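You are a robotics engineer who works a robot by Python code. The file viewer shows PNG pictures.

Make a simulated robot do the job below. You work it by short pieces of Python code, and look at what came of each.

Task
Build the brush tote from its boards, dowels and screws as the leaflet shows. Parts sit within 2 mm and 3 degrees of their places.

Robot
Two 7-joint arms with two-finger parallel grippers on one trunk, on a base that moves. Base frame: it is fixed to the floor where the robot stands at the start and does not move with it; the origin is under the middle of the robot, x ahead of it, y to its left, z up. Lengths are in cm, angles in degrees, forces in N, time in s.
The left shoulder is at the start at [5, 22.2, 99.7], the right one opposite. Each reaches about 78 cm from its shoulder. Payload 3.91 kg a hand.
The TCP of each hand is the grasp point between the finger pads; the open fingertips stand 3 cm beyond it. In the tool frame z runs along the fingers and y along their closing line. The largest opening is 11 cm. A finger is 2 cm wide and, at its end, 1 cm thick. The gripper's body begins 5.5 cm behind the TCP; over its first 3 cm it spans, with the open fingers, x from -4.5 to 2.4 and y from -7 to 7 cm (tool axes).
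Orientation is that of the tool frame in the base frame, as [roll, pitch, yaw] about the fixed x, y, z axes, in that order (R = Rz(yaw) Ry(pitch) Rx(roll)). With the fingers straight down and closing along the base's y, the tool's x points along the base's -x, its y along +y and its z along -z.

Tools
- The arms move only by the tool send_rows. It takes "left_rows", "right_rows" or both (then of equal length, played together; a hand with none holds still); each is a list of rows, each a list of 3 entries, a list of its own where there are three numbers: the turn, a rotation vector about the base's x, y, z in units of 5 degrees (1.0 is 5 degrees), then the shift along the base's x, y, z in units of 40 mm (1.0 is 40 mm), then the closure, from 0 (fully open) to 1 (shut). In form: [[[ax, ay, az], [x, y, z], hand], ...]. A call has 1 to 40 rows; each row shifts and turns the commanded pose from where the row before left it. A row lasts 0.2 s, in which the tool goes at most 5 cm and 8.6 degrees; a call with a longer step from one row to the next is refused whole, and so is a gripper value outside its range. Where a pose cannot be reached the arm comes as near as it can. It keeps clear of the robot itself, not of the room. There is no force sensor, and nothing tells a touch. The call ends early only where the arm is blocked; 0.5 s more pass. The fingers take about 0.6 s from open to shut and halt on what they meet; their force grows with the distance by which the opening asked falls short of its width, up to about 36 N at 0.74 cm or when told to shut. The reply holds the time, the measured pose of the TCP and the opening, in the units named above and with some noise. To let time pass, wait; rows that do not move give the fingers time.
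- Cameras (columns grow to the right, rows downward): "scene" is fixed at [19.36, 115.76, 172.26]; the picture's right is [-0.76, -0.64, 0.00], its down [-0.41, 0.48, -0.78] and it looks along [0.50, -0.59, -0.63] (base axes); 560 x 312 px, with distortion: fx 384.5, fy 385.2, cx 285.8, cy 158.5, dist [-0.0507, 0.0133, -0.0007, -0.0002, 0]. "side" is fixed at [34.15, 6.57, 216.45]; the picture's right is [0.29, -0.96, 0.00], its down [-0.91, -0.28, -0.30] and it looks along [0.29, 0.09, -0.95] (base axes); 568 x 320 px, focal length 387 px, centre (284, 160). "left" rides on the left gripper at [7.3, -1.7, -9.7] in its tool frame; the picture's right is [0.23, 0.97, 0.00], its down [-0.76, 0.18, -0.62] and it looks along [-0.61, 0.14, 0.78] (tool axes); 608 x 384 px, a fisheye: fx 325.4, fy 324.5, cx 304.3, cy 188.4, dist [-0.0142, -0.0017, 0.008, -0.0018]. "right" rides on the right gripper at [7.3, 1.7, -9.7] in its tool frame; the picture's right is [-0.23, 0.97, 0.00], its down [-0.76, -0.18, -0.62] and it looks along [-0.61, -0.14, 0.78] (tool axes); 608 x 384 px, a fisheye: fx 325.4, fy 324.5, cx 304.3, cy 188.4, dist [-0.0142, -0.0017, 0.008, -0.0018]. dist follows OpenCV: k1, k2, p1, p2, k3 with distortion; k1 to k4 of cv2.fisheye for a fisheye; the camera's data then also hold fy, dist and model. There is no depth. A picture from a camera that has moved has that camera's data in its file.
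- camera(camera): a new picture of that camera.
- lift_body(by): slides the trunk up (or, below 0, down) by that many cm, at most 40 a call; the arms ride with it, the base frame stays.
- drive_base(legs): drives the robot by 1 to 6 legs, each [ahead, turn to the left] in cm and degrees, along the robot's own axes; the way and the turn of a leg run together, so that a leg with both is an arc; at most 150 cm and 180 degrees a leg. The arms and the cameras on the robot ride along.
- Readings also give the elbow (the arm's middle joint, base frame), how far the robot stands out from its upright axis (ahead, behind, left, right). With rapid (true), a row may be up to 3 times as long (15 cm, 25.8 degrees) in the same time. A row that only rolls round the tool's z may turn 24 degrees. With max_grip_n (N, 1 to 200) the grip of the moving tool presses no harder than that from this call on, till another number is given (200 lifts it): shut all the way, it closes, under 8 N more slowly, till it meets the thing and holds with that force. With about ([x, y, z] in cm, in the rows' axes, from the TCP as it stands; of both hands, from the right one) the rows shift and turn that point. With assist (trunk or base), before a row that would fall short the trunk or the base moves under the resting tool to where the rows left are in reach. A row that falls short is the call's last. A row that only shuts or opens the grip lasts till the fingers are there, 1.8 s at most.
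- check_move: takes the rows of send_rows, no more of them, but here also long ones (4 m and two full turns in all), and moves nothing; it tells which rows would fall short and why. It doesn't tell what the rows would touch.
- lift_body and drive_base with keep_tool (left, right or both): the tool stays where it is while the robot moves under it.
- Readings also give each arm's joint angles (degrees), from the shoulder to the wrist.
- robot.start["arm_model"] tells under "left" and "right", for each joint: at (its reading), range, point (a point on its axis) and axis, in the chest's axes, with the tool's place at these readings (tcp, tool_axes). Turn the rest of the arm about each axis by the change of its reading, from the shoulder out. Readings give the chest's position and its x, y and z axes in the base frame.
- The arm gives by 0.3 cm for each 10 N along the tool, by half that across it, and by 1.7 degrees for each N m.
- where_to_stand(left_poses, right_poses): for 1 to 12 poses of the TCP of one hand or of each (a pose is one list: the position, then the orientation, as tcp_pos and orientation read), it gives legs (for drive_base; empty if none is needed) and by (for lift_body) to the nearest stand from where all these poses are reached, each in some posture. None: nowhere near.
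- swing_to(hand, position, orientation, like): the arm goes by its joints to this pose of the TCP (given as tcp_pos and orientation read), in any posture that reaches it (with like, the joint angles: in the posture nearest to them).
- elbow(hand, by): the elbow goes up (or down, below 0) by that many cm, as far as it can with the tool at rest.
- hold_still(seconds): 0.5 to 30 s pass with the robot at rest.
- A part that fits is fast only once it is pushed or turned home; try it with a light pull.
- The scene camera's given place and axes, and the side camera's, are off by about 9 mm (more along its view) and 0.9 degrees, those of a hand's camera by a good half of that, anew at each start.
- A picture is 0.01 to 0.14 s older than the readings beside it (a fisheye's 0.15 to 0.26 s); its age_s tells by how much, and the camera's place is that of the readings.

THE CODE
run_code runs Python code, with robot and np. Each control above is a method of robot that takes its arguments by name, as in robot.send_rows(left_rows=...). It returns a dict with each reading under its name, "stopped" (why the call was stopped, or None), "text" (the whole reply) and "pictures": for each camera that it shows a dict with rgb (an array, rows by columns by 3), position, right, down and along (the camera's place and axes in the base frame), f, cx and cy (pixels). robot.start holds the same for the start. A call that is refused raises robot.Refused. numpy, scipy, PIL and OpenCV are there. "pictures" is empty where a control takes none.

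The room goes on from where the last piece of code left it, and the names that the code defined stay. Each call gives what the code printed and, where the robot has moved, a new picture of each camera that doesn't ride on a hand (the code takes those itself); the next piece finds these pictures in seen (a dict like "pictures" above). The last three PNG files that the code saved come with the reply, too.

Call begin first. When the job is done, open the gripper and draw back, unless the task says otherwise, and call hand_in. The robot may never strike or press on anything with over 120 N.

Request:
begin()

```text
The code runs in /workdir/runs/start0.
t: 0.0
left_tcp_pos: [20.34, 27.43, 118.89]
left_orientation: [-179.9, 0.2, -180.0]
left_grip_width: 11.02
left_joint angles: [21.9, 146.7, 22.8, 98.0, -21.1, 115.2, -153.9]
left_elbow: [-2.45, 37.86, 123.7]
right_tcp_pos: [33.93, 3.42, 120.3]
right_orientation: [179.8, 0.1, 180.0]
right_grip_width: 11.01
right_joint angles: [151.7, -5.7, -108.1, 47.2, -27.9, 115.2, -122.7]
right_elbow: [19.37, -17.29, 125.41]
trunk travel left (down, up): [-23.9, 24.4]
robot x, y, heading: [0.18, 0.11, -0.1]
stands out: [38.6, 29.3, 45.1, 29.3]
chest position: [-0.04, 0.01, 99.71]
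chest axes: [[1.0, 0.0, 0.0], [0.0, 1.0, 0.0], [0.0, 0.0, 1.0]]
at 0 s; pictures: scene, side
```

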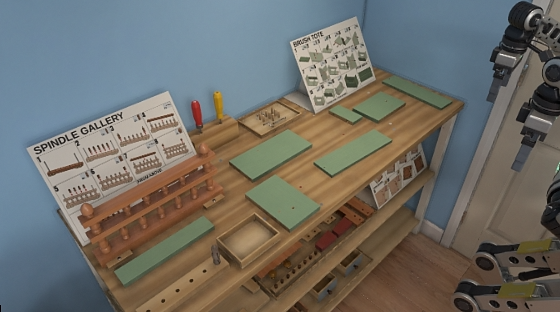

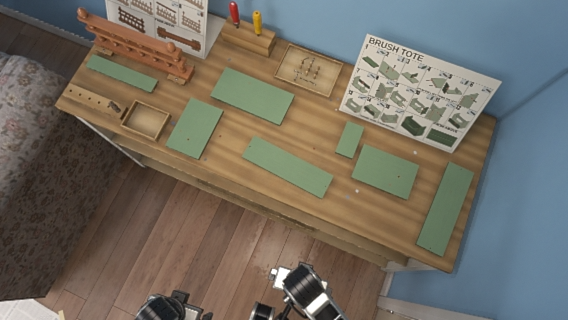

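```python
import json
print(robot.start.keys())
for k,v in robot.start.items():
    if k not in('pictures','text'): print(k, v)
for n,p in robot.start['pictures'].items():
    print(n,{k:v for k,v in p.items() if k!='rgb'})
from PIL import Image
for n,p in robot.start['pictures'].items():
    im=Image.fromarray(p['rgb']); im.resize((im.width*3,im.height*3),Image.LANCZOS).save(n+'.png')
print([m for m in dir(robot) if not m.startswith('_')])
```

```text
dict_keys(['stopped', 'text', 't', 'left_tcp_pos', 'left_orientation', 'left_grip_width', 'left_joint angles', 'left_elbow', 'right_tcp_pos', 'right_orientation', 'right_grip_width', 'right_joint angles', 'right_elbow', 'trunk travel left (down, up)', 'robot x, y, heading', 'stands out', 'chest position', 'chest axes', 'pictures', 'arm_model'])
stopped None
t 0.0
left_tcp_pos [20.34, 27.43, 118.89]
left_orientation [-179.9, 0.2, -180.0]
left_grip_width 11.02
left_joint angles [21.9, 146.7, 22.8, 98.0, -21.1, 115.2, -153.9]
left_elbow [-2.45, 37.86, 123.7]
right_tcp_pos [33.93, 3.42, 120.3]
right_orientation [179.8, 0.1, 180.0]
right_grip_width 11.01
right_joint angles [151.7, -5.7, -108.1, 47.2, -27.9, 115.2, -122.7]
right_elbow [19.37, -17.29, 125.41]
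trunk travel left (down, up) [-23.9, 24.4]
robot x, y, heading [0.18, 0.11, -0.1]
stands out [38.6, 29.3, 45.1, 29.3]
chest position [-0.04, 0.01, 99.71]
chest axes [[1.0, 0.0, 0.0], [0.0, 1.0, 0.0], [0.0, 0.0, 1.0]]
arm_model {'left': {'at': [21.93, 146.67, 22.76, 98.02, -21.1, 115.16, -153.92], 'range': [[-66.0, 170.0], [-23.0, 147.0], [-147.0, 147.0], [2.0, 144.0], [-164.0, 164.0], [-115.0, 115.0], [-172.0, 172.0]], 'point': [[5.0, 15.78, 0.0], [5.0, 22.22, 0.0], [2.21, 27.13, 6.92], [-2.74, 37.93, 24.15], [4.34, 35.27, 29.78], [20.25, 27.5, 38.17], [20.26, 27.49, 32.67]], 'axis': [[0.0, -1.0, 0.0], [0.9276, 0.0, 0.3735], [0.3121, -0.5494, -0.7751], [0.5481, 0.7705, -0.3254], [-0.8119, 0.3967, -0.4282], [0.4391, 0.8985, -0.0001], [-0.003, 0.0016, 1.0]], 'slides': [False, False, False, False, False, False, False], 'tcp': [20.3, 27.47, 19.17], 'tool_axes': [[-1.0, -0.0006, -0.003], [-0.0006, 1.0, -0.0016], [0.003, -0.0016, -1.0]]}, 'right': {'at': [151.75, -5.65, -108.08, 47.15, -27.88, 115.16, -122.68], 'range': [[-66.0, 170.0], [-23.0, 147.0], [-147.0, 147.0], [2.0, 144.0], [-164.0, 164.0], [-115.0, 115.0], [-172.0, 172.0]], 'point': [[5.0, -15.78, 0.0], [5.0, -22.22, 0.0], [9.21, -21.34, 7.83], [19.48, -17.4, 25.63], [24.35, -11.53, 31.17], [33.92, 3.36, 39.55], [33.92, 3.37, 34.05]], 'axis': [[0.0, -1.0, 0.0], [0.8809, 0.0, -0.4733], [0.471, 0.0985, 0.8766], [-0.8519, 0.3089, 0.423], [0.4883, 0.7605, 0.428], [-0.8416, 0.5401, 0.0004], [0.0013, 0.0028, -1.0]], 'slides': [False, False, False, False, False, False, False], 'tcp': [33.94, 3.41, 20.55], 'tool_axes': [[-1.0, 0.0003, -0.0013], [0.0003, 1.0, 0.0028], [0.0013, 0.0028, -1.0]]}}
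scene {'position': array([ 19.36, 115.76, 172.26]), 'right': array([-0.7642, -0.6449,  0.    ]), 'down': array([-0.4069,  0.4822, -0.7758]), 'along': array([ 0.5003, -0.5929, -0.631 ]), 'f': 384.5, 'cx': 285.8, 'cy': 158.5, 'fy': 385.2, 'dist': array([-0.0507,  0.0133, -0.0007, -0.0002,  0.    ]), 'model': 'radial', 'age_s': 0.023}
right {'position': array([ 26.68,   5.04, 130.13]), 'right': array([0.2273, 0.9738, 0.0038]), 'down': array([ 0.7614, -0.1802,  0.6227]), 'along': array([ 0.6071, -0.1386, -0.7824]), 'f': 325.4, 'cx': 304.3, 'cy': 188.4, 'fy': 324.5, 'dist': array([-0.0142, -0.0017,  0.008 , -0.0018]), 'model': 'fisheye', 'age_s': 0.21}
left {'position': array([ 13.1 ,  25.71, 128.59]), 'right': array([-0.2262,  0.9741, -0.0036]), 'down': array([0.7599, 0.1788, 0.6249]), 'along': array([ 0.6094,  0.1386, -0.7807]), 'f': 325.4, 'cx': 304.3, 'cy': 188.4, 'fy': 324.5, 'dist': array([-0.0142, -0.0017,  0.008 , -0.0018]), 'model': 'fisheye', 'age_s': 0.159}
side {'position': array([ 34.15,   6.57, 216.45]), 'right': array([ 0.2919, -0.9565,  0.    ]), 'down': array([-0.9117, -0.2782, -0.3022]), 'along': array([ 0.2891,  0.0882, -0.9532]), 'f': 387.1, 'cx': 284.0, 'cy': 160.0, 'age_s': 0.035}
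['Refused', 'start']
at 0 s; pictures: right.png, left.png, side.png
```

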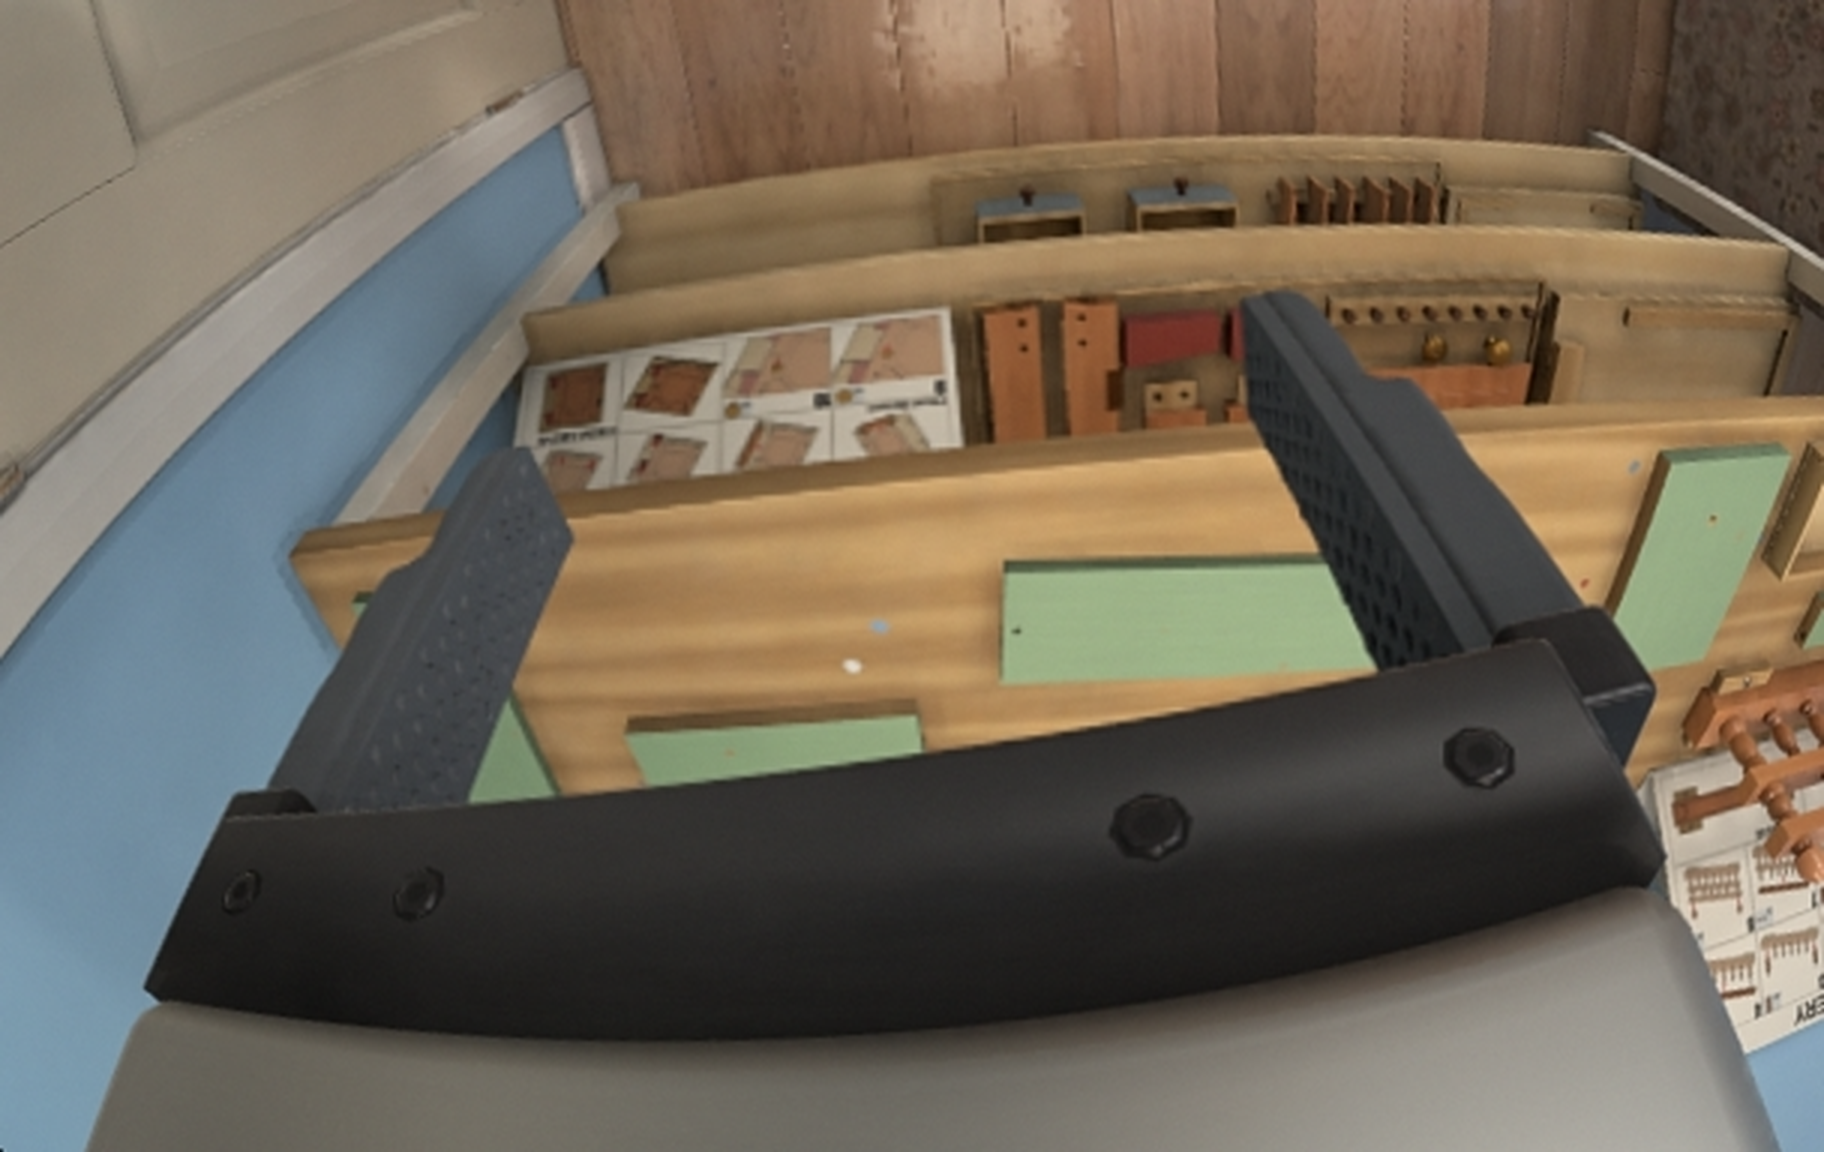

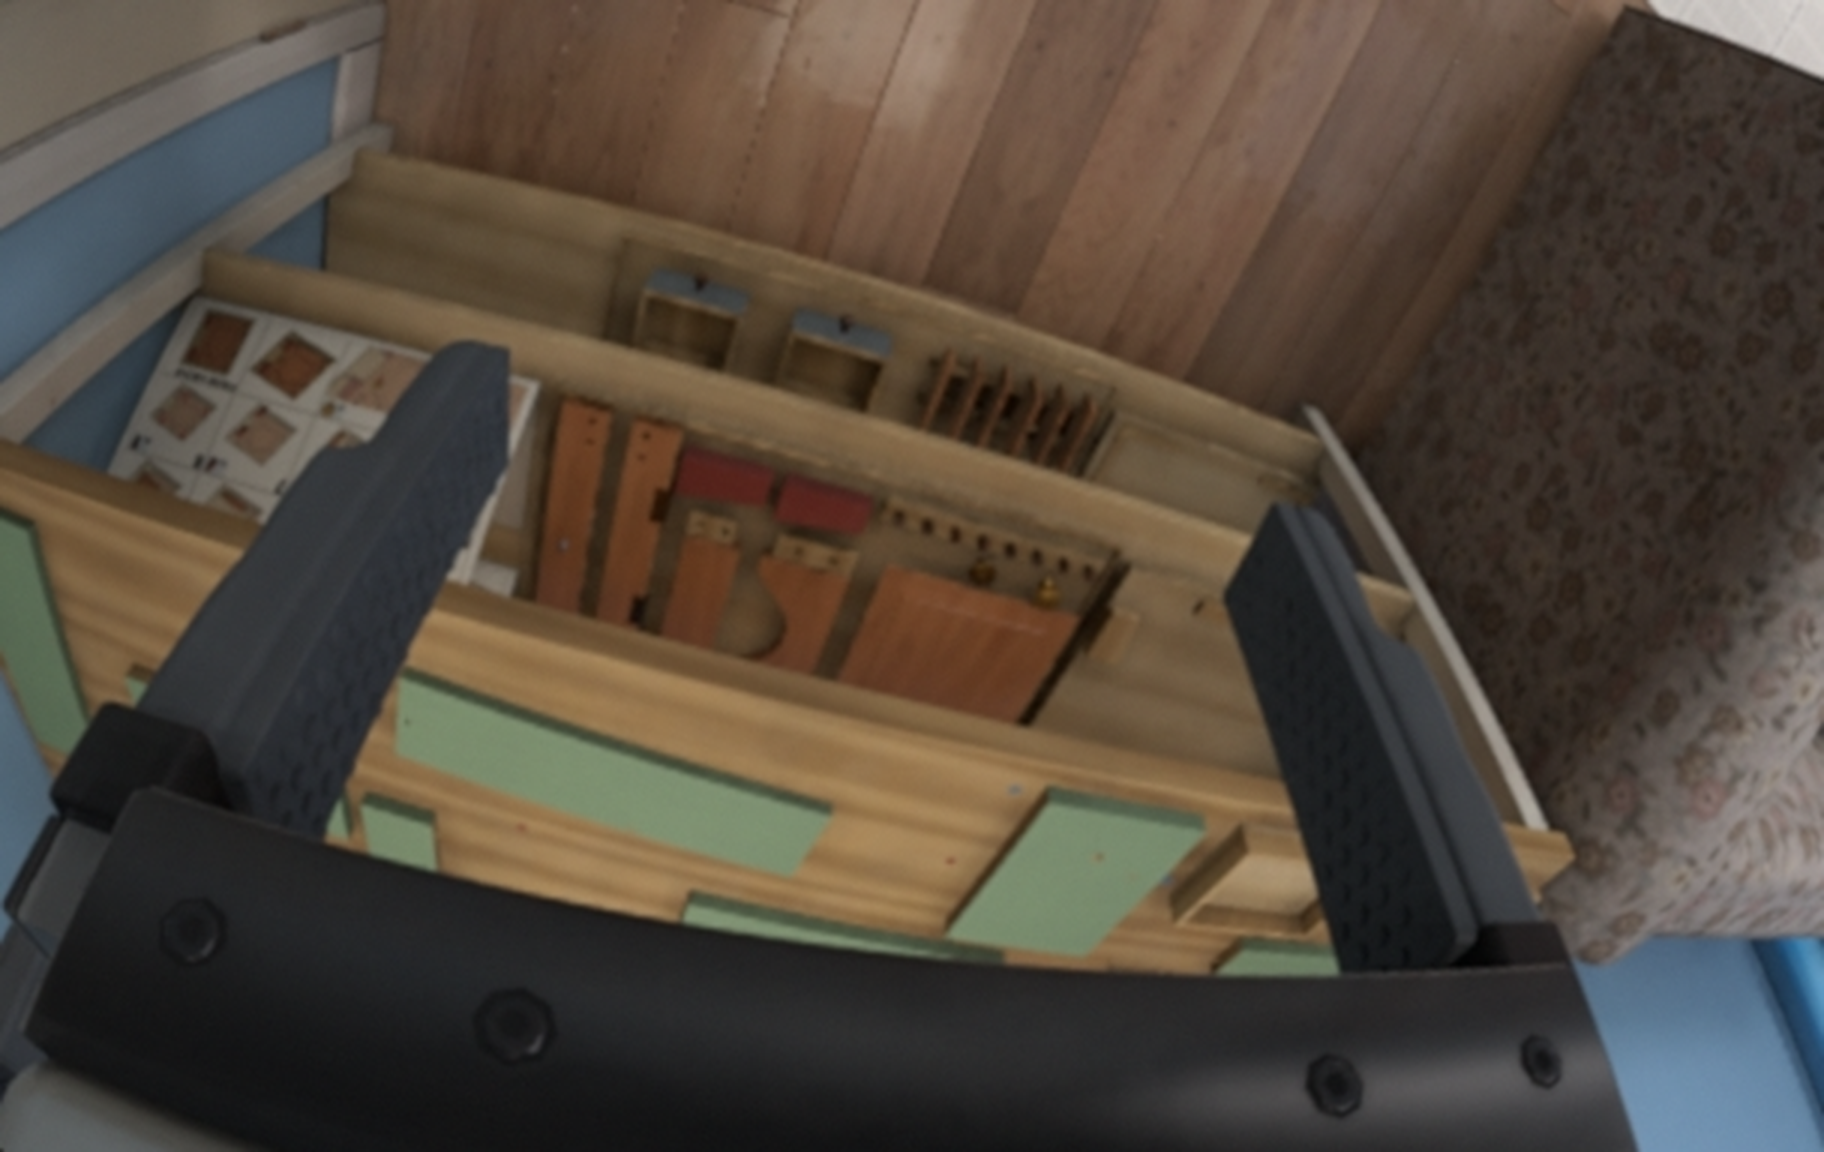

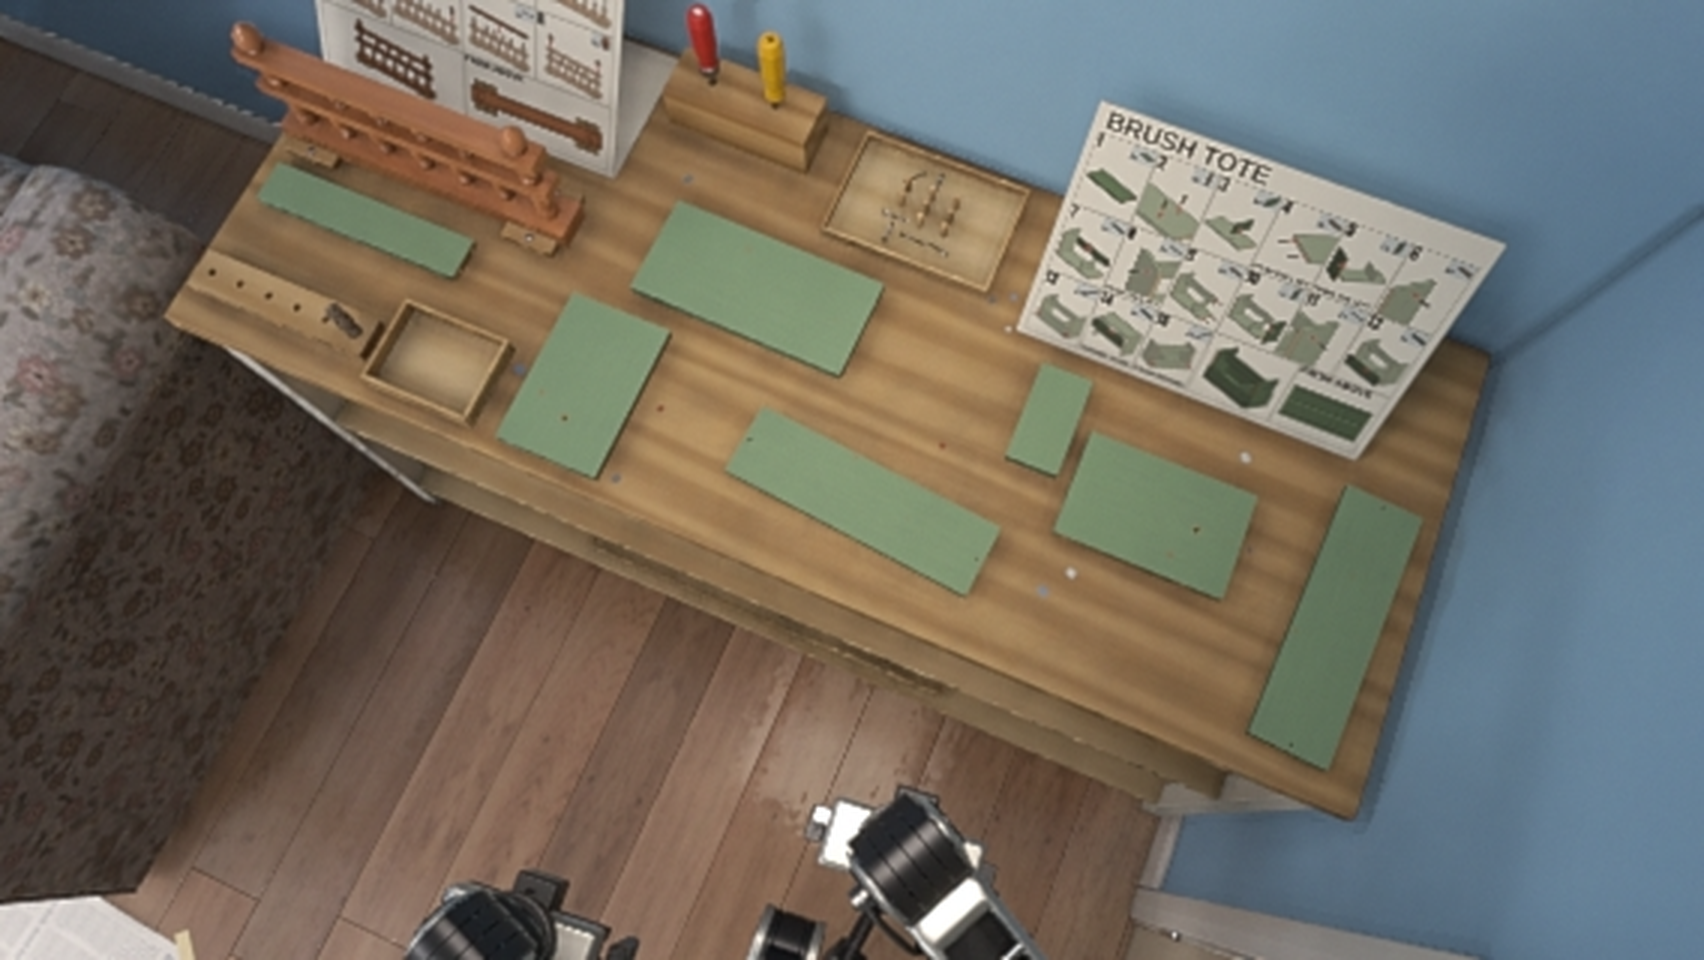

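```python
lib = r'''
import numpy as np, cv2, time, pickle, os
from PIL import Image, ImageDraw
from scipy.spatial.transform import Rotation as Rot
from scipy.optimize import least_squares
np.set_printoptions(precision=2,suppress=True,linewidth=160)
A=lambda *x: np.array(x[0] if len(x)==1 else x,float)
def unit(v): v=np.array(v,float); return v/np.linalg.norm(v)
def camR(p):
    M=np.array([p['right'],p['down'],p['along']],float).T
    U,S,Vt=np.linalg.svd(M); return U@Vt
def Kof(p): return np.array([[p['f'],0,p['cx']],[0,p.get('fy',p['f']),p['cy']],[0,0,1.]])
def proj(p,P):
    P=np.atleast_2d(np.array(P,float)); Q=(P-p['position'])@camR(p)
    f,fy=p['f'],p.get('fy',p['f'])
    if p.get('model')=='fisheye':
        r=np.hypot(Q[:,0],Q[:,1])+1e-12; th=np.arctan2(r,Q[:,2]); k=p['dist']
        td=th*(1+k[0]*th**2+k[1]*th**4+k[2]*th**6+k[3]*th**8)
        x=Q[:,0]/r*td; y=Q[:,1]/r*td
    else:
        x=Q[:,0]/Q[:,2]; y=Q[:,1]/Q[:,2]
        if p.get('dist') is not None:
            k1,k2,p1,p2,k3=p['dist']; r2=x*x+y*y; s=1+k1*r2+k2*r2**2+k3*r2**3
            x,y=x*s+2*p1*x*y+p2*(r2+2*x*x), y*s+p1*(r2+2*y*y)+2*p2*x*y
    return np.stack([f*x+p['cx'],fy*y+p['cy']],1)
def rays(p,uv):
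    uv=np.atleast_2d(np.array(uv,float))
    f,fy=p['f'],p.get('fy',p['f'])
    if p.get('model')=='fisheye':
        x=(uv[:,0]-p['cx'])/f; y=(uv[:,1]-p['cy'])/fy; td=np.hypot(x,y)+1e-12; th=td.copy(); k=p['dist']
        for i in range(12): th=td/(1+k[0]*th**2+k[1]*th**4+k[2]*th**6+k[3]*th**8)
        d=np.stack([x/td*np.sin(th),y/td*np.sin(th),np.cos(th)],1)
    else:
        if p.get('dist') is not None: n=cv2.undistortPoints(uv.reshape(-1,1,2),Kof(p),np.array(p['dist'])).reshape(-1,2)
        else: n=np.stack([(uv[:,0]-p['cx'])/f,(uv[:,1]-p['cy'])/fy],1)
        d=np.c_[n,np.ones(len(n))]; d/=np.linalg.norm(d,axis=1)[:,None]
    return d@camR(p).T
def onplane(p,uv,z=None,n=None,P0=None):
    d=rays(p,uv); o=np.array(p['position'],float)
    if n is None: n=A(0,0,1); P0=A(0,0,z)
    t=((P0-o)@n)/(d@n); return o+d*t[:,None]
def tri(obs):
    Aa=np.zeros((3,3)); b=np.zeros(3)
    for p,uv in obs:
        d=rays(p,uv)[0]; M=np.eye(3)-np.outer(d,d); Aa+=M; b+=M@p['position']
    P=np.linalg.solve(Aa,b)
    return P,[float(np.round(np.linalg.norm(proj(p,P)[0]-uv),2)) for p,uv in obs]
def save(p,name,s=2,box=None,grid=False):
    im=Image.fromarray(p['rgb'] if isinstance(p,dict) else p)
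    x0=y0=0
    if box: im=im.crop(box); x0,y0=box[:2]
    im=im.resize((int(im.width*s),int(im.height*s)),Image.BICUBIC)
    if grid:
        d=ImageDraw.Draw(im); g=grid
        for x in range((x0//g+1)*g,x0+int(im.width/s),g):
            X=(x-x0+.5)*s; d.line([X,0,X,8],fill=(255,0,0)); d.text((X+2,8),str(x),fill=(255,255,0))
        for y in range((y0//g+1)*g,y0+int(im.height/s),g):
            Y=(y-y0+.5)*s; d.line([0,Y,8,Y],fill=(255,0,0)); d.text((10,Y-4),str(y),fill=(255,255,0))
    im.save(name if name.endswith('.png') else name+'.png'); return im
'''
open('lib1.py','w').write(lib); exec(lib)
S0=robot.start['pictures']
save(S0['scene'],'scene',3)
sd=S0['side']; sc=S0['scene']
pairs={'bottom corner a':((682,203),(291,129)),'bottom corner b':((883,285),(312,143)),'c':((838,374),(0,0))}
def s3(u): return (np.array(u,float)+.5)/3-.5
for nm,a,b in [('bench front right',(1354,815),(464,103)),('side board corner',(999,527),(375,128.5)),('end corner',(598,477),(290,226)),('red top',(700,8),(195,101))]:
    print(nm,tri([(sd,s3(a)),(sc,A(b))]))
```

```text
bench front right (array([ 52.94, -43.97,  86.55]), [0.91, 0.69])
side board corner (array([72.09,  0.74, 88.27]), [1.51, 1.36])
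end corner (array([69.66, 51.3 , 76.53]), [5.3, 6.29])
red top (array([115.99,  49.68, 106.08]), [2.33, 2.25])
at 0 s; pictures: scene.png
```

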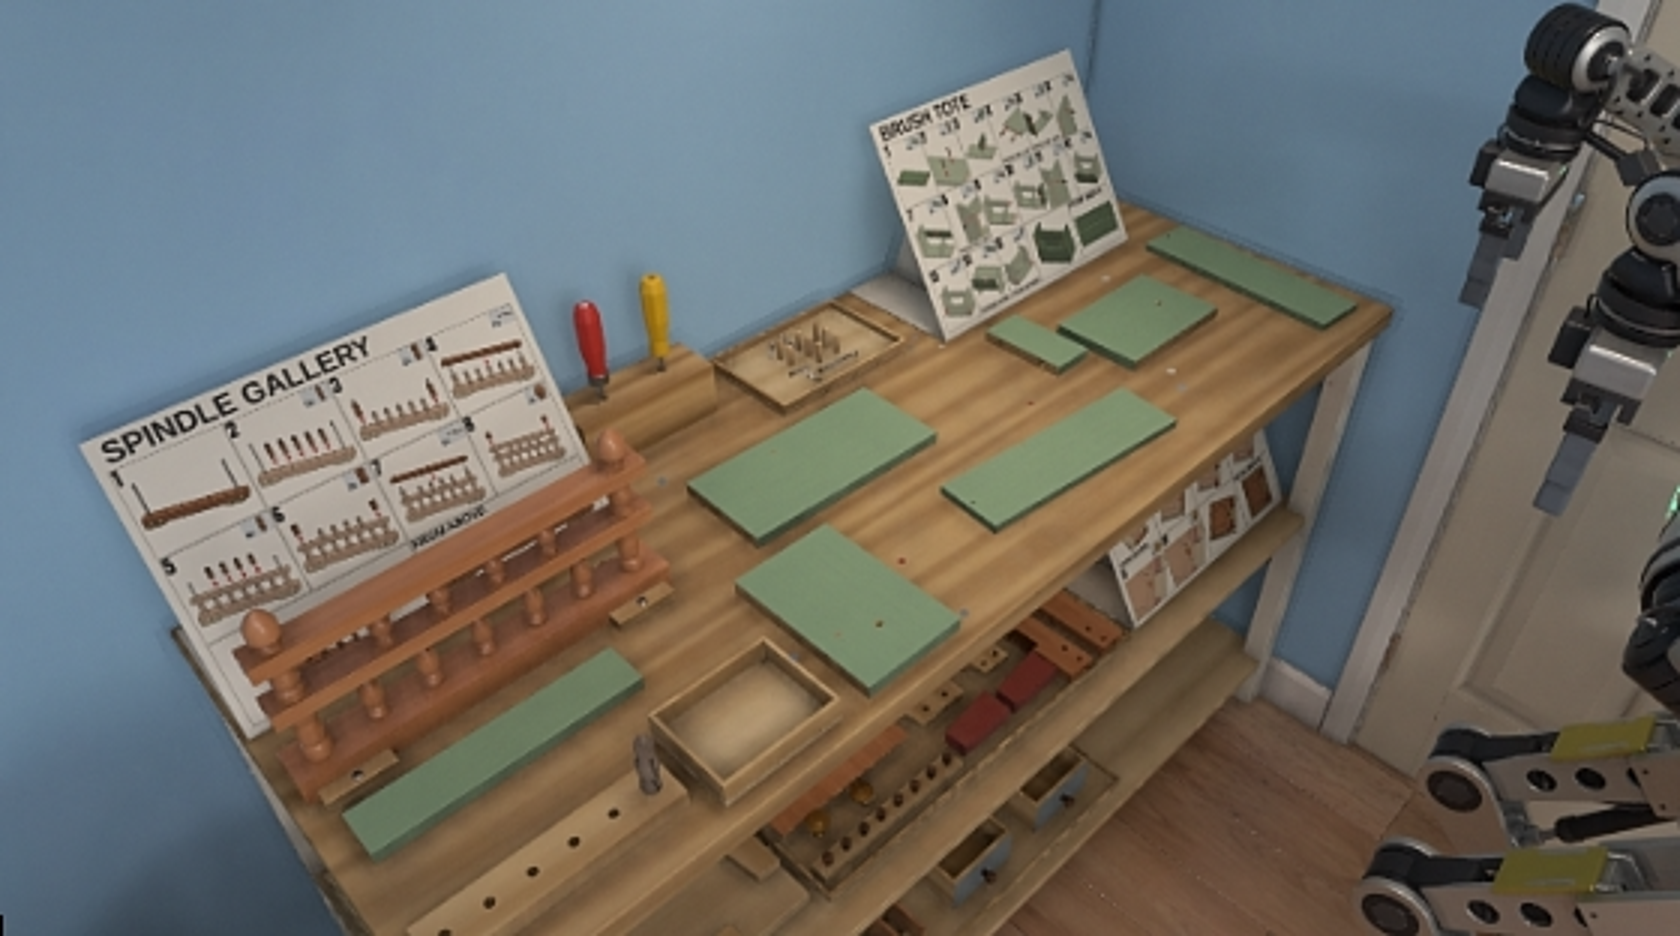

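```python
lib2=r'''
def ortho(p,z,xr,yr,res=0.2,grid=10,name=None):
    # picture: up = +x, left = +y
    xs=np.arange(xr[1],xr[0],-res); ys=np.arange(yr[1],yr[0],-res)
    X,Y=np.meshgrid(xs,ys,indexing='ij'); P=np.stack([X.ravel(),Y.ravel(),np.full(X.size,z)],1)
    uv=proj(p,P).astype(np.float32).reshape(X.shape+(2,))
    img=cv2.remap(p['rgb'],uv[...,0],uv[...,1],cv2.INTER_CUBIC)
    im=Image.fromarray(img); d=ImageDraw.Draw(im,'RGBA')
    if grid:
        for x in np.arange(np.ceil(xr[0]/grid)*grid,xr[1],grid):
            r=(xr[1]-x)/res; d.line([0,r,im.width,r],fill=(255,255,255,60)); d.text((2,r-10),'%g'%x,fill=(255,255,0))
        for y in np.arange(np.ceil(yr[0]/grid)*grid,yr[1],grid):
            c=(yr[1]-y)/res; d.line([c,0,c,im.height],fill=(255,255,255,60)); d.text((c+2,2),'%g'%y,fill=(255,255,0))
    if name: im.save(name+'.png')
    return im
'''
open('lib2.py','w').write(lib2); exec(lib2)
ortho(sd,86.5,(20,130),(-60,130),0.125,name='o1'); ortho(sc,86.5,(20,130),(-60,130),0.125,name='o2')
```

```text
at 0 s; pictures: o1.png, o2.png
```

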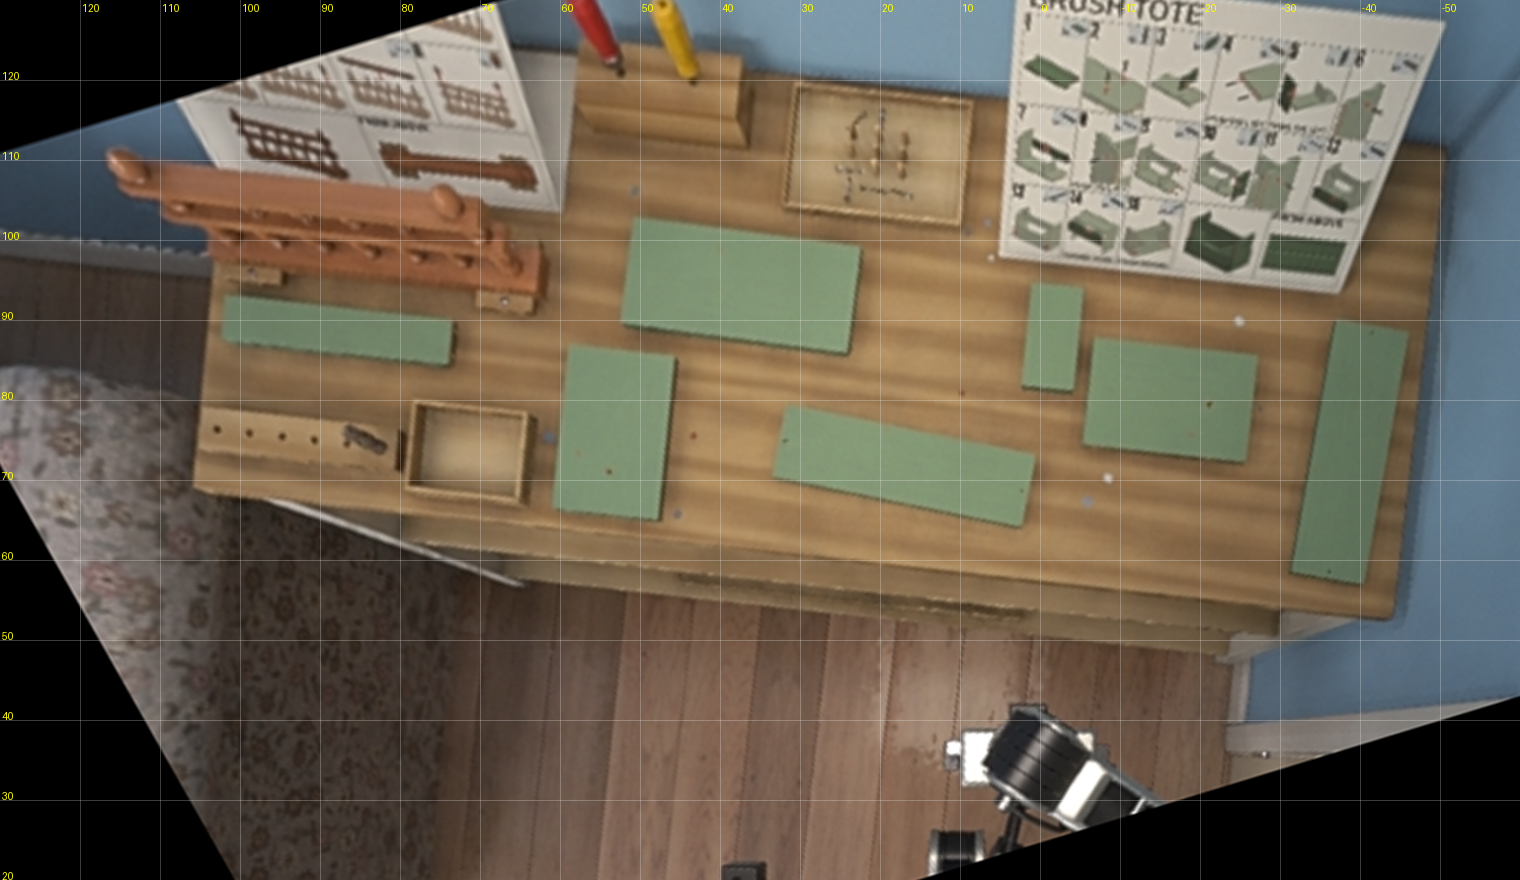

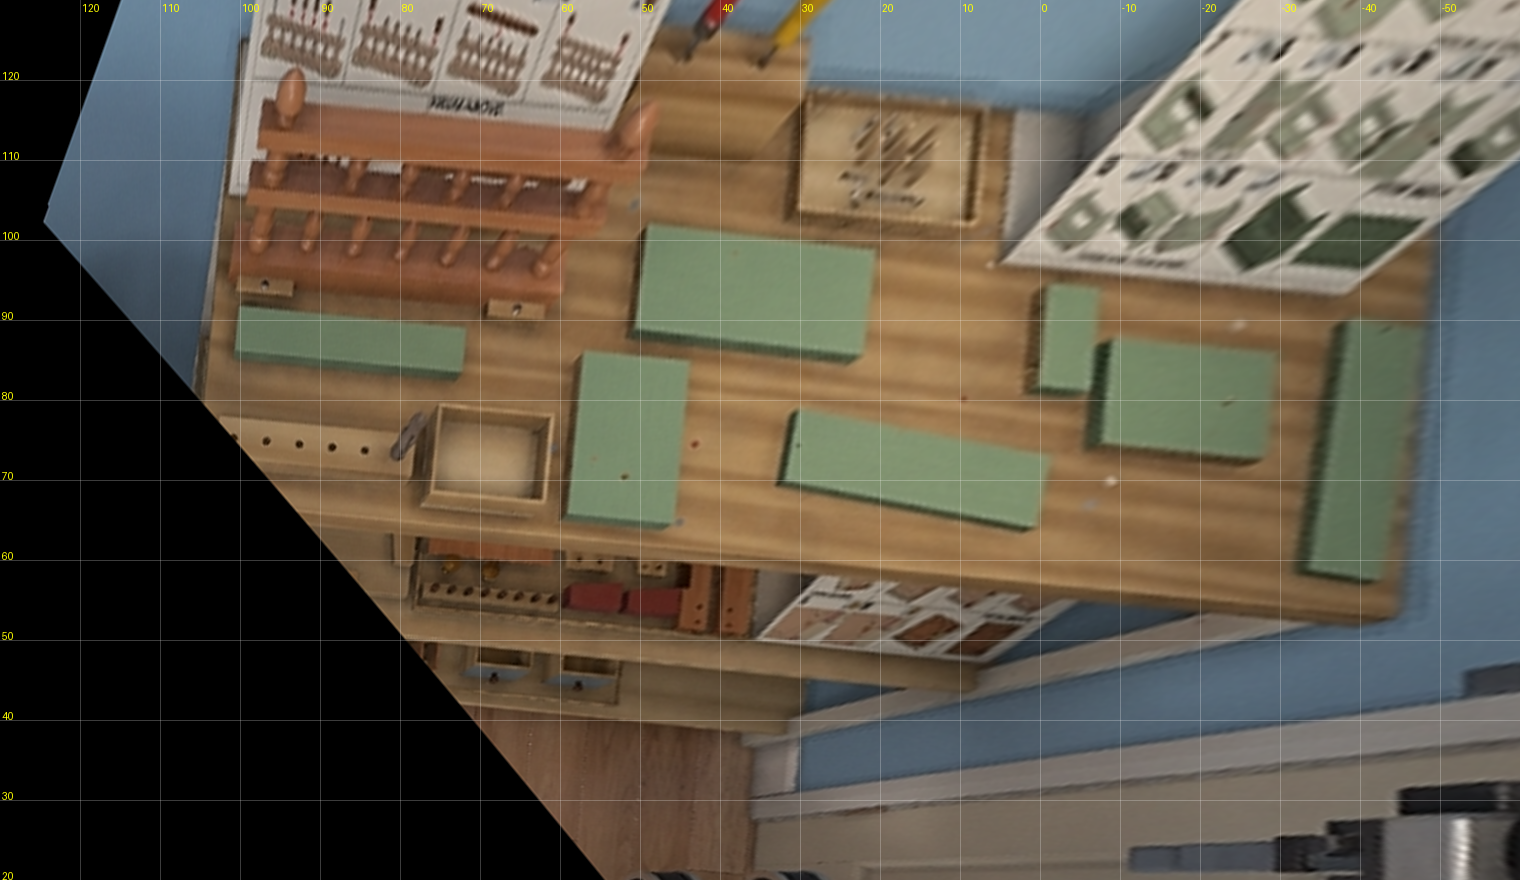

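```python
lib3=r'''
AM=robot.start['arm_model']
def rpy2R(o): return Rot.from_euler('xyz',o,degrees=True).as_matrix()
def R2rpy(R): return Rot.from_matrix(R).as_euler('xyz',degrees=True)
def rv(v): return Rot.from_rotvec(np.radians(np.array(v,float))).as_matrix()
def lg(R): return np.degrees(Rot.from_matrix(R).as_rotvec())
def Rx(a): return rv([a,0,0])
def Ry(a): return rv([0,a,0])
def Rz(a): return rv([0,0,a])
def frame(z,y=None,x=None):
    z=unit(z)
    if y is not None:
        y=np.array(y,float); y=unit(y-z*(y@z)); x=np.cross(y,z)
    else:
        x=np.array(x,float); x=unit(x-z*(x@z)); y=np.cross(z,x)
    return np.array([x,y,z]).T
_M={}
for h in AM:
    m=AM[h]; ta=np.array(m['tool_axes'],float).T; U,S_,Vt=np.linalg.svd(ta)
    _M[h]=dict(at=A(m['at']),rng=A(m['range']),pt=A(m['point']),ax=np.array([unit(a) for a in m['axis']]),tcp=A(m['tcp']),R=U@Vt)
def _rod(a,t):
    K=np.array([[0,-a[2],a[1]],[a[2],0,-a[0]],[-a[1],a[0],0]]); return np.eye(3)+np.sin(t)*K+(1-np.cos(t))*K@K
def fk(h,q,full=False):
    m=_M[h]; R=np.eye(3); t=np.zeros(3); pts=[];axs=[]
    for i in range(7):
        pts.append(R@m['pt'][i]+t); axs.append(R@m['ax'][i])
        Ri=_rod(m['ax'][i],np.radians(q[i]-m['at'][i])); ti=m['pt'][i]-Ri@m['pt'][i]
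        t=R@ti+t; R=R@Ri
    p=R@m['tcp']+t; Rt=R@m['R']
    return (p,Rt,np.array(pts),np.array(axs)) if full else (p,Rt)
def ik(h,p,R,q0,iters=60,marg=2.0):
    m=_M[h]; q=np.array(q0,float); lo=m['rng'][:,0]+marg; hi=m['rng'][:,1]-marg
    for it in range(iters):
        pc,Rc,pts,axs=fk(h,q,True)
        e=np.r_[(p-pc)/20,Rot.from_matrix(R@Rc.T).as_rotvec()]
        if np.linalg.norm(e)<2e-4: break
        J=np.r_[np.cross(axs,pc-pts).T/20,axs.T]
        act=np.ones(7,bool)
        for k in range(3):
            Ja=J*act; dq=np.degrees(Ja.T@np.linalg.solve(Ja@Ja.T+2e-3*np.eye(6),e))
            bad=((q+dq<lo)&(q<=lo+1e-6))|((q+dq>hi)&(q>=hi-1e-6))
            if not (bad&act).any(): break
            act&=~bad
        s=np.abs(dq).max(); 
        if s>20: dq*=20/s
        q=np.clip(q+dq,lo,hi)
    pc,Rc=fk(h,q)
    return q,np.linalg.norm(p-pc),np.linalg.norm(lg(R@Rc.T))
ST=dict(robot.start) if 'ST' not in globals() else ST
def upd(r):
    for k,v in r.items():
        if k not in('pictures',): ST[k]=v
    return r
def chest(): return A(ST['chest position']),np.array(ST['chest axes'],float).T
def tcp(h): return A(ST[h+'_tcp_pos']),rpy2R(ST[h+'_orientation'])
def joints(h): return A(ST[h+'_joint angles'])
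def iks(h,p,R,n=30,ch=None,seed=0):
    c,C=ch if ch is not None else chest(); pl=C.T@(A(p)-c); Rl=C.T@R; m=_M[h]; rs=np.random.RandomState(seed); out=[]
    for i in range(n):
        q0=joints(h) if i==0 else m['rng'][:,0]+rs.rand(7)*(m['rng'][:,1]-m['rng'][:,0])
        q,ep,er=ik(h,pl,Rl,q0)
        if ep<0.1 and er<0.3:
            mg=np.min(np.minimum(q-m['rng'][:,0],m['rng'][:,1]-q)); el=C@fk(h,q,True)[2][3]+c
            out.append((mg,q,el))
    out.sort(key=lambda t:-t[0]); return out
'''
open('lib3.py','w').write(lib3); exec(lib3)
for h in('left','right'):
    p,R,pts,axs=fk(h,joints(h),True); print(p+chest()[0],R2rpy(R)); print(np.linalg.norm(np.diff(pts,axis=0),axis=1))
    print(fk(h,np.zeros(7),True))
for nm,a,b in [('TL',(1102,101),(870,125)),('TR',(1505,243),(1068,50)),('BR',(1357,457),(1128,240)),('BL',(1018,329),(945,342))]:
    print(nm,tri([(sd,s3(a)),(sc,s3(b))]))
```

```text
[ 20.26  27.47 118.89] [-179.96    0.14 -179.96]
[ 6.44  8.93 20.93  9.43 19.59  5.5 ]
(array([  5.  ,  22.23, -77.57]), array([[-1., -0., -0.],
       [-0.,  1.,  0.],
       [ 0.,  0., -1.]]), array([[  5.  ,  15.78,   0.  ],
       [  5.  ,  22.22,   0.  ],
       [  5.  ,  22.22,  -8.93],
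       [  7.  ,  22.22, -29.76],
       [  5.  ,  22.22, -38.98],
       [  5.  ,  22.22, -58.57],
       [  5.  ,  22.22, -64.07]]), array([[ 0., -1.,  0.],
       [ 1.,  0.,  0.],
       [-0., -0.,  1.],
       [ 0., -1., -0.],
       [ 0., -0.,  1.],
       [ 0., -1., -0.],
       [ 0., -0.,  1.]]))
[ 33.9    3.43 120.19] [ 179.98    0.   -179.98]
[ 6.44  8.93 20.92  9.43 19.58  5.5 ]
(array([  5.01, -22.22, -77.56]), array([[-1.,  0.,  0.],
       [ 0.,  1., -0.],
       [-0., -0., -1.]]), array([[  5.  , -15.78,   0.  ],
       [  5.  , -22.22,   0.  ],
       [  5.  , -22.22,  -8.93],
       [  6.99, -22.22, -29.76],
       [  5.  , -22.22, -38.98],
       [  5.  , -22.21, -58.56],
       [  5.01, -22.22, -64.06]]), array([[ 0., -1.,  0.],
       [-1.,  0., -0.],
       [ 0.,  0., -1.],
       [ 0., -1., -0.],
       [-0.,  0., -1.],
       [ 0., -1., -0.],
       [ 0., -0., -1.]]))
TL (array([112.5 ,   3.36, 113.05]), [0.91, 0.7])
TR (array([108.43, -39.01, 112.77]), [0.43, 0.28])
BR (array([ 93.28, -37.5 ,  86.66]), [1.16, 0.86])
BL (array([97.75,  4.85, 86.39]), [1.13, 0.99])
at 0 s; pictures: none, as the robot has not moved
```

```python
lib4=r'''
if 'CMD' not in globals(): CMD={}; GR={'left':0.,'right':0.}; PICS={}
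def sync(h=None):
    for k in ([h] if h else ['left','right']): CMD[k]=tcp(k)
def call(fn,**kw):
    r=getattr(robot,fn)(**kw); upd(r)
    if r.get('stopped'): print('!! STOPPED',fn,r['stopped'])
    return r
def show(h=None):
    for k in ([h] if h else ['left','right']):
        p,R=tcp(k); s=''
        if k in CMD: s=' err %s %s'%(p-CMD[k][0],lg(R@CMD[k][1].T))
        print(k,p,A(ST[k+'_orientation']),'w',ST[k+'_grip_width'],'q',joints(k).round(0),'el',A(ST[k+'_elbow']).round(0),s)
def mkrows(p0,R0,wps,g0,v=3.0,w=7.0):
    # wps: list of (p,R,g[,v]); v cm per row, w deg per row
    rows=[]; g=g0
    for wp in wps:
        p,R,gg=wp[:3]; vv=wp[3] if len(wp)>3 else v
        p=p0 if p is None else A(p); R=R0 if R is None else R; g=g if gg is None else gg
        d=p-p0; r=lg(R@R0.T); n=int(max(1,np.ceil(np.linalg.norm(d)/vv-1e-9),np.ceil(np.linalg.norm(r)/w-1e-9)))
        for i in range(n): rows.append([[float(a) for a in r/n/5],[float(a) for a in d/n/4],float(g)])
        p0,R0=p,R
    return rows,p0,R0,g
def adv(h,rows):
    p,R=CMD[h]
    for r in rows: p=p+A(r[1])*4; R=rv(A(r[0])*5)@R
    CMD[h]=(p,R); GR[h]=rows[-1][2]
def send(rowsd,**kw):
    n=max(len(v) for v in rowsd.values())
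    for h in rowsd:
        while len(rowsd[h])<n: rowsd[h].append([[0,0,0],[0,0,0],rowsd[h][-1][2]])
    for i in range(0,n,40):
        r=call('send_rows',**{h+'_rows':v[i:i+40] for h,v in rowsd.items()},**kw)
        for h,v in rowsd.items(): adv(h,v[i:i+40])
        if r.get('stopped'):
            print(r['text'][:600])
            for h in rowsd: sync(h)
            raise RuntimeError('stopped: %s'%r['stopped'])
    return r
def path(h,wps,v=3.0,w=7.0,**kw):
    rows,p,R,g=mkrows(*CMD[h],wps,GR[h],v,w); return send({h:rows},**kw)
def go(h,p=None,R=None,g=None,v=3.0,w=7.0,**kw): return path(h,[(p,R,g)],v,w,**kw)
def rel(h,d,**kw): return go(h,CMD[h][0]+A(d),**kw)
def chk(h,wps,v=3.0,w=7.0):
    rows,p,R,g=mkrows(*CMD[h],wps,GR[h],1e3,170); r=robot.check_move(**{h+'_rows':rows}); return r['text']
def wopen(wd): return float(np.clip(1-wd/11.0,0,1))
def grip(h,g,**kw): return send({h:[[[0,0,0],[0,0,0],float(g)]]},**kw)
def swing(h,p,R,like=None):
    kw=dict(hand=h,position=[float(a) for a in p],orientation=[float(a) for a in R2rpy(R)])
    if like is not None: kw['like']=[float(a) for a in like]
    r=call('swing_to',**kw); CMD[h]=(A(p),R)
    if r.get('stopped') or np.linalg.norm(tcp(h)[0]-A(p))>0.5: print(r['text'][:400]); sync(h)
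    return r
def cam(n,key=None):
    r=robot.camera(camera=n); upd(r); p=dict(r['pictures'][n]); p['name']=n
    if n in('left','right'): p['tcp']=tcp(n); p['w']=ST[n+'_grip_width']
    if key: PICS[key]=p
    return p
def drive(legs,**kw):
    r=call('drive_base',legs=[[float(a),float(b)] for a,b in legs],**kw); sync(); print('base',ST['robot x, y, heading'],ST['stands out']); return r
def lift(by,**kw):
    r=call('lift_body',by=float(by),**kw); sync(); print('chest',ST['chest position'],ST['trunk travel left (down, up)']); return r
'''
open('lib4.py','w').write(lib4); exec(lib4)
sync()
r=drive([[20,-6]]); print(r['text'])
```

```text
base [19.79, -1.07, -5.8] [38.6, 29.3, 45.1, 29.3]
t: 1.8
left_tcp_pos: [42.82, 24.11, 118.82]
left_orientation: [-179.9, 0.2, 174.0]
left_grip_width: 11.02
left_joint angles: [21.9, 146.7, 22.8, 98.0, -21.1, 115.2, -153.9]
left_elbow: [21.16, 37.09, 123.99]
right_tcp_pos: [53.81, -1.31, 120.12]
right_orientation: [179.7, 0.2, 174.0]
right_grip_width: 11.01
right_joint angles: [151.8, -5.7, -108.1, 47.2, -27.9, 115.2, -122.7]
right_elbow: [37.25, -20.35, 125.34]
trunk travel left (down, up): [-23.9, 24.4]
robot x, y, heading: [19.79, -1.07, -5.8]
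stands out: [38.6, 29.3, 45.1, 29.3]
chest position: [19.73, -1.06, 99.57]
chest axes: [[0.9945, -0.1051, -0.0002], [0.1051, 0.9945, 0.0], [0.0002, 0.0, 1.0]]
at 2 s; pictures: scene, side
```

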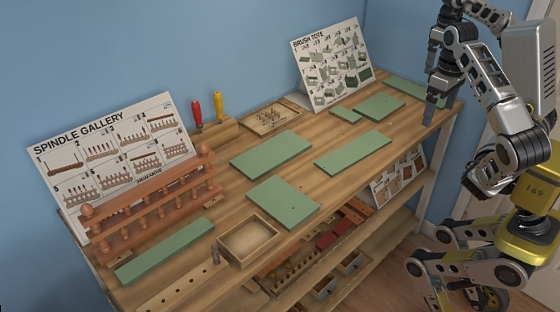

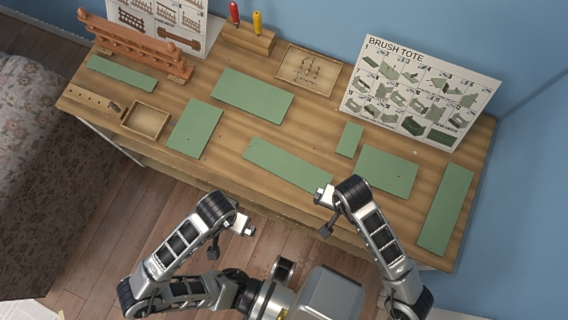

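```python
HB=-6.1
U=Rz(HB)@A(1,0,0); V=Rz(HB)@A(0,1,0); Z=A(0,0,1)
R1=frame(U,x=Z)
for p in [(80,-17,112),(88,-17,108),(85,-5,100)]:
    print(p)
    for mg,q,el in iks('right',p,R1,30)[:30:4]: print(round(mg),q.round(0),el.round(0))
print(chk('right',[((80,-17,115),R1,None)]))
```

```text
(80, -17, 112)
42 [  89.   26.  -65.   98.   10.  -73. -115.] [ 49. -38. 100.]
28 [  68.    9.  -34.   98.   -6.  -75. -144.] [ 50. -30.  90.]
5 [  59.  -11.  -14.   98.  -18.  -70. -167.] [ 49. -20.  86.]
3 [ 106.   30.  -87.   98. -161.   70.   81.] [ 47. -39. 107.]
(88, -17, 108)
43 [  90.   20.  -74.   77.    7.  -58. -109.] [ 50. -35. 100.]
27 [ 119.   17. -120.   77.   23.  -50.  -74.] [ 47. -33. 113.]
8 [  61.  -13.  -10.   77.  -21.  -52. -164.] [ 49. -20.  87.]
3 [ 62.  -9. -15.  77. 161.  53.  20.] [ 50. -21.  88.]
(85, -5, 100)
26 [  75.    3.  -68.   77.  -13.  -69. -107.] [ 51. -27.  93.]
7 [ 114.   -1. -124.   77. -157.   65.  117.] [ 50. -24. 111.]
4 [  51.  -19.  -27.   77.  -40.  -53. -142.] [ 46. -15.  83.]
2 [ 50. -21. -25.  77. 139.  52.  36.] [ 46. -15.  83.]
every row is in reach
at 2 s; pictures: scene, side
```

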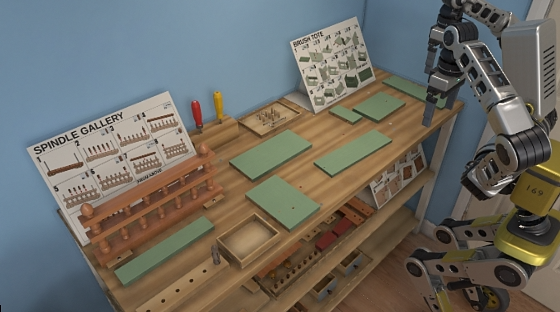

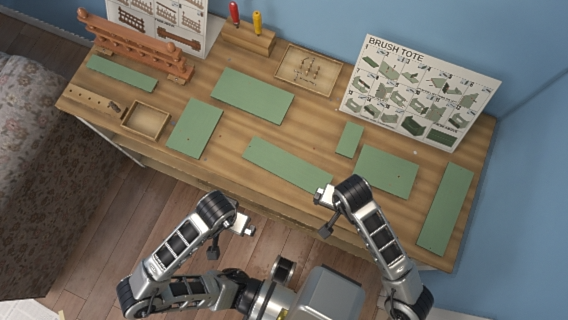

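```python
ortho(sd,0,(-30,130),(-60,180),0.2,name='o1')
drive([[0,75],[16,0],[0,-75]])
show()
```

```text
base [25.47, 13.92, -6.7] [38.6, 29.3, 45.1, 29.3]
left [ 48.64  38.96 118.84] [-179.9    0.3  173.7] w 11.02 q [  22.  147.   23.   98.  -21.  115. -154.] el [ 27.  52. 124.]  err [0. 0. 0.] [0. 0. 0.]
right [ 59.72  13.45 120.19] [179.9   0.  173.7] w 11.01 q [ 152.   -6. -108.   47.  -28.  115. -123.] el [ 43.  -6. 125.]  err [0. 0. 0.] [0. 0. 0.]
at 10 s; pictures: scene, side, o1.png
```

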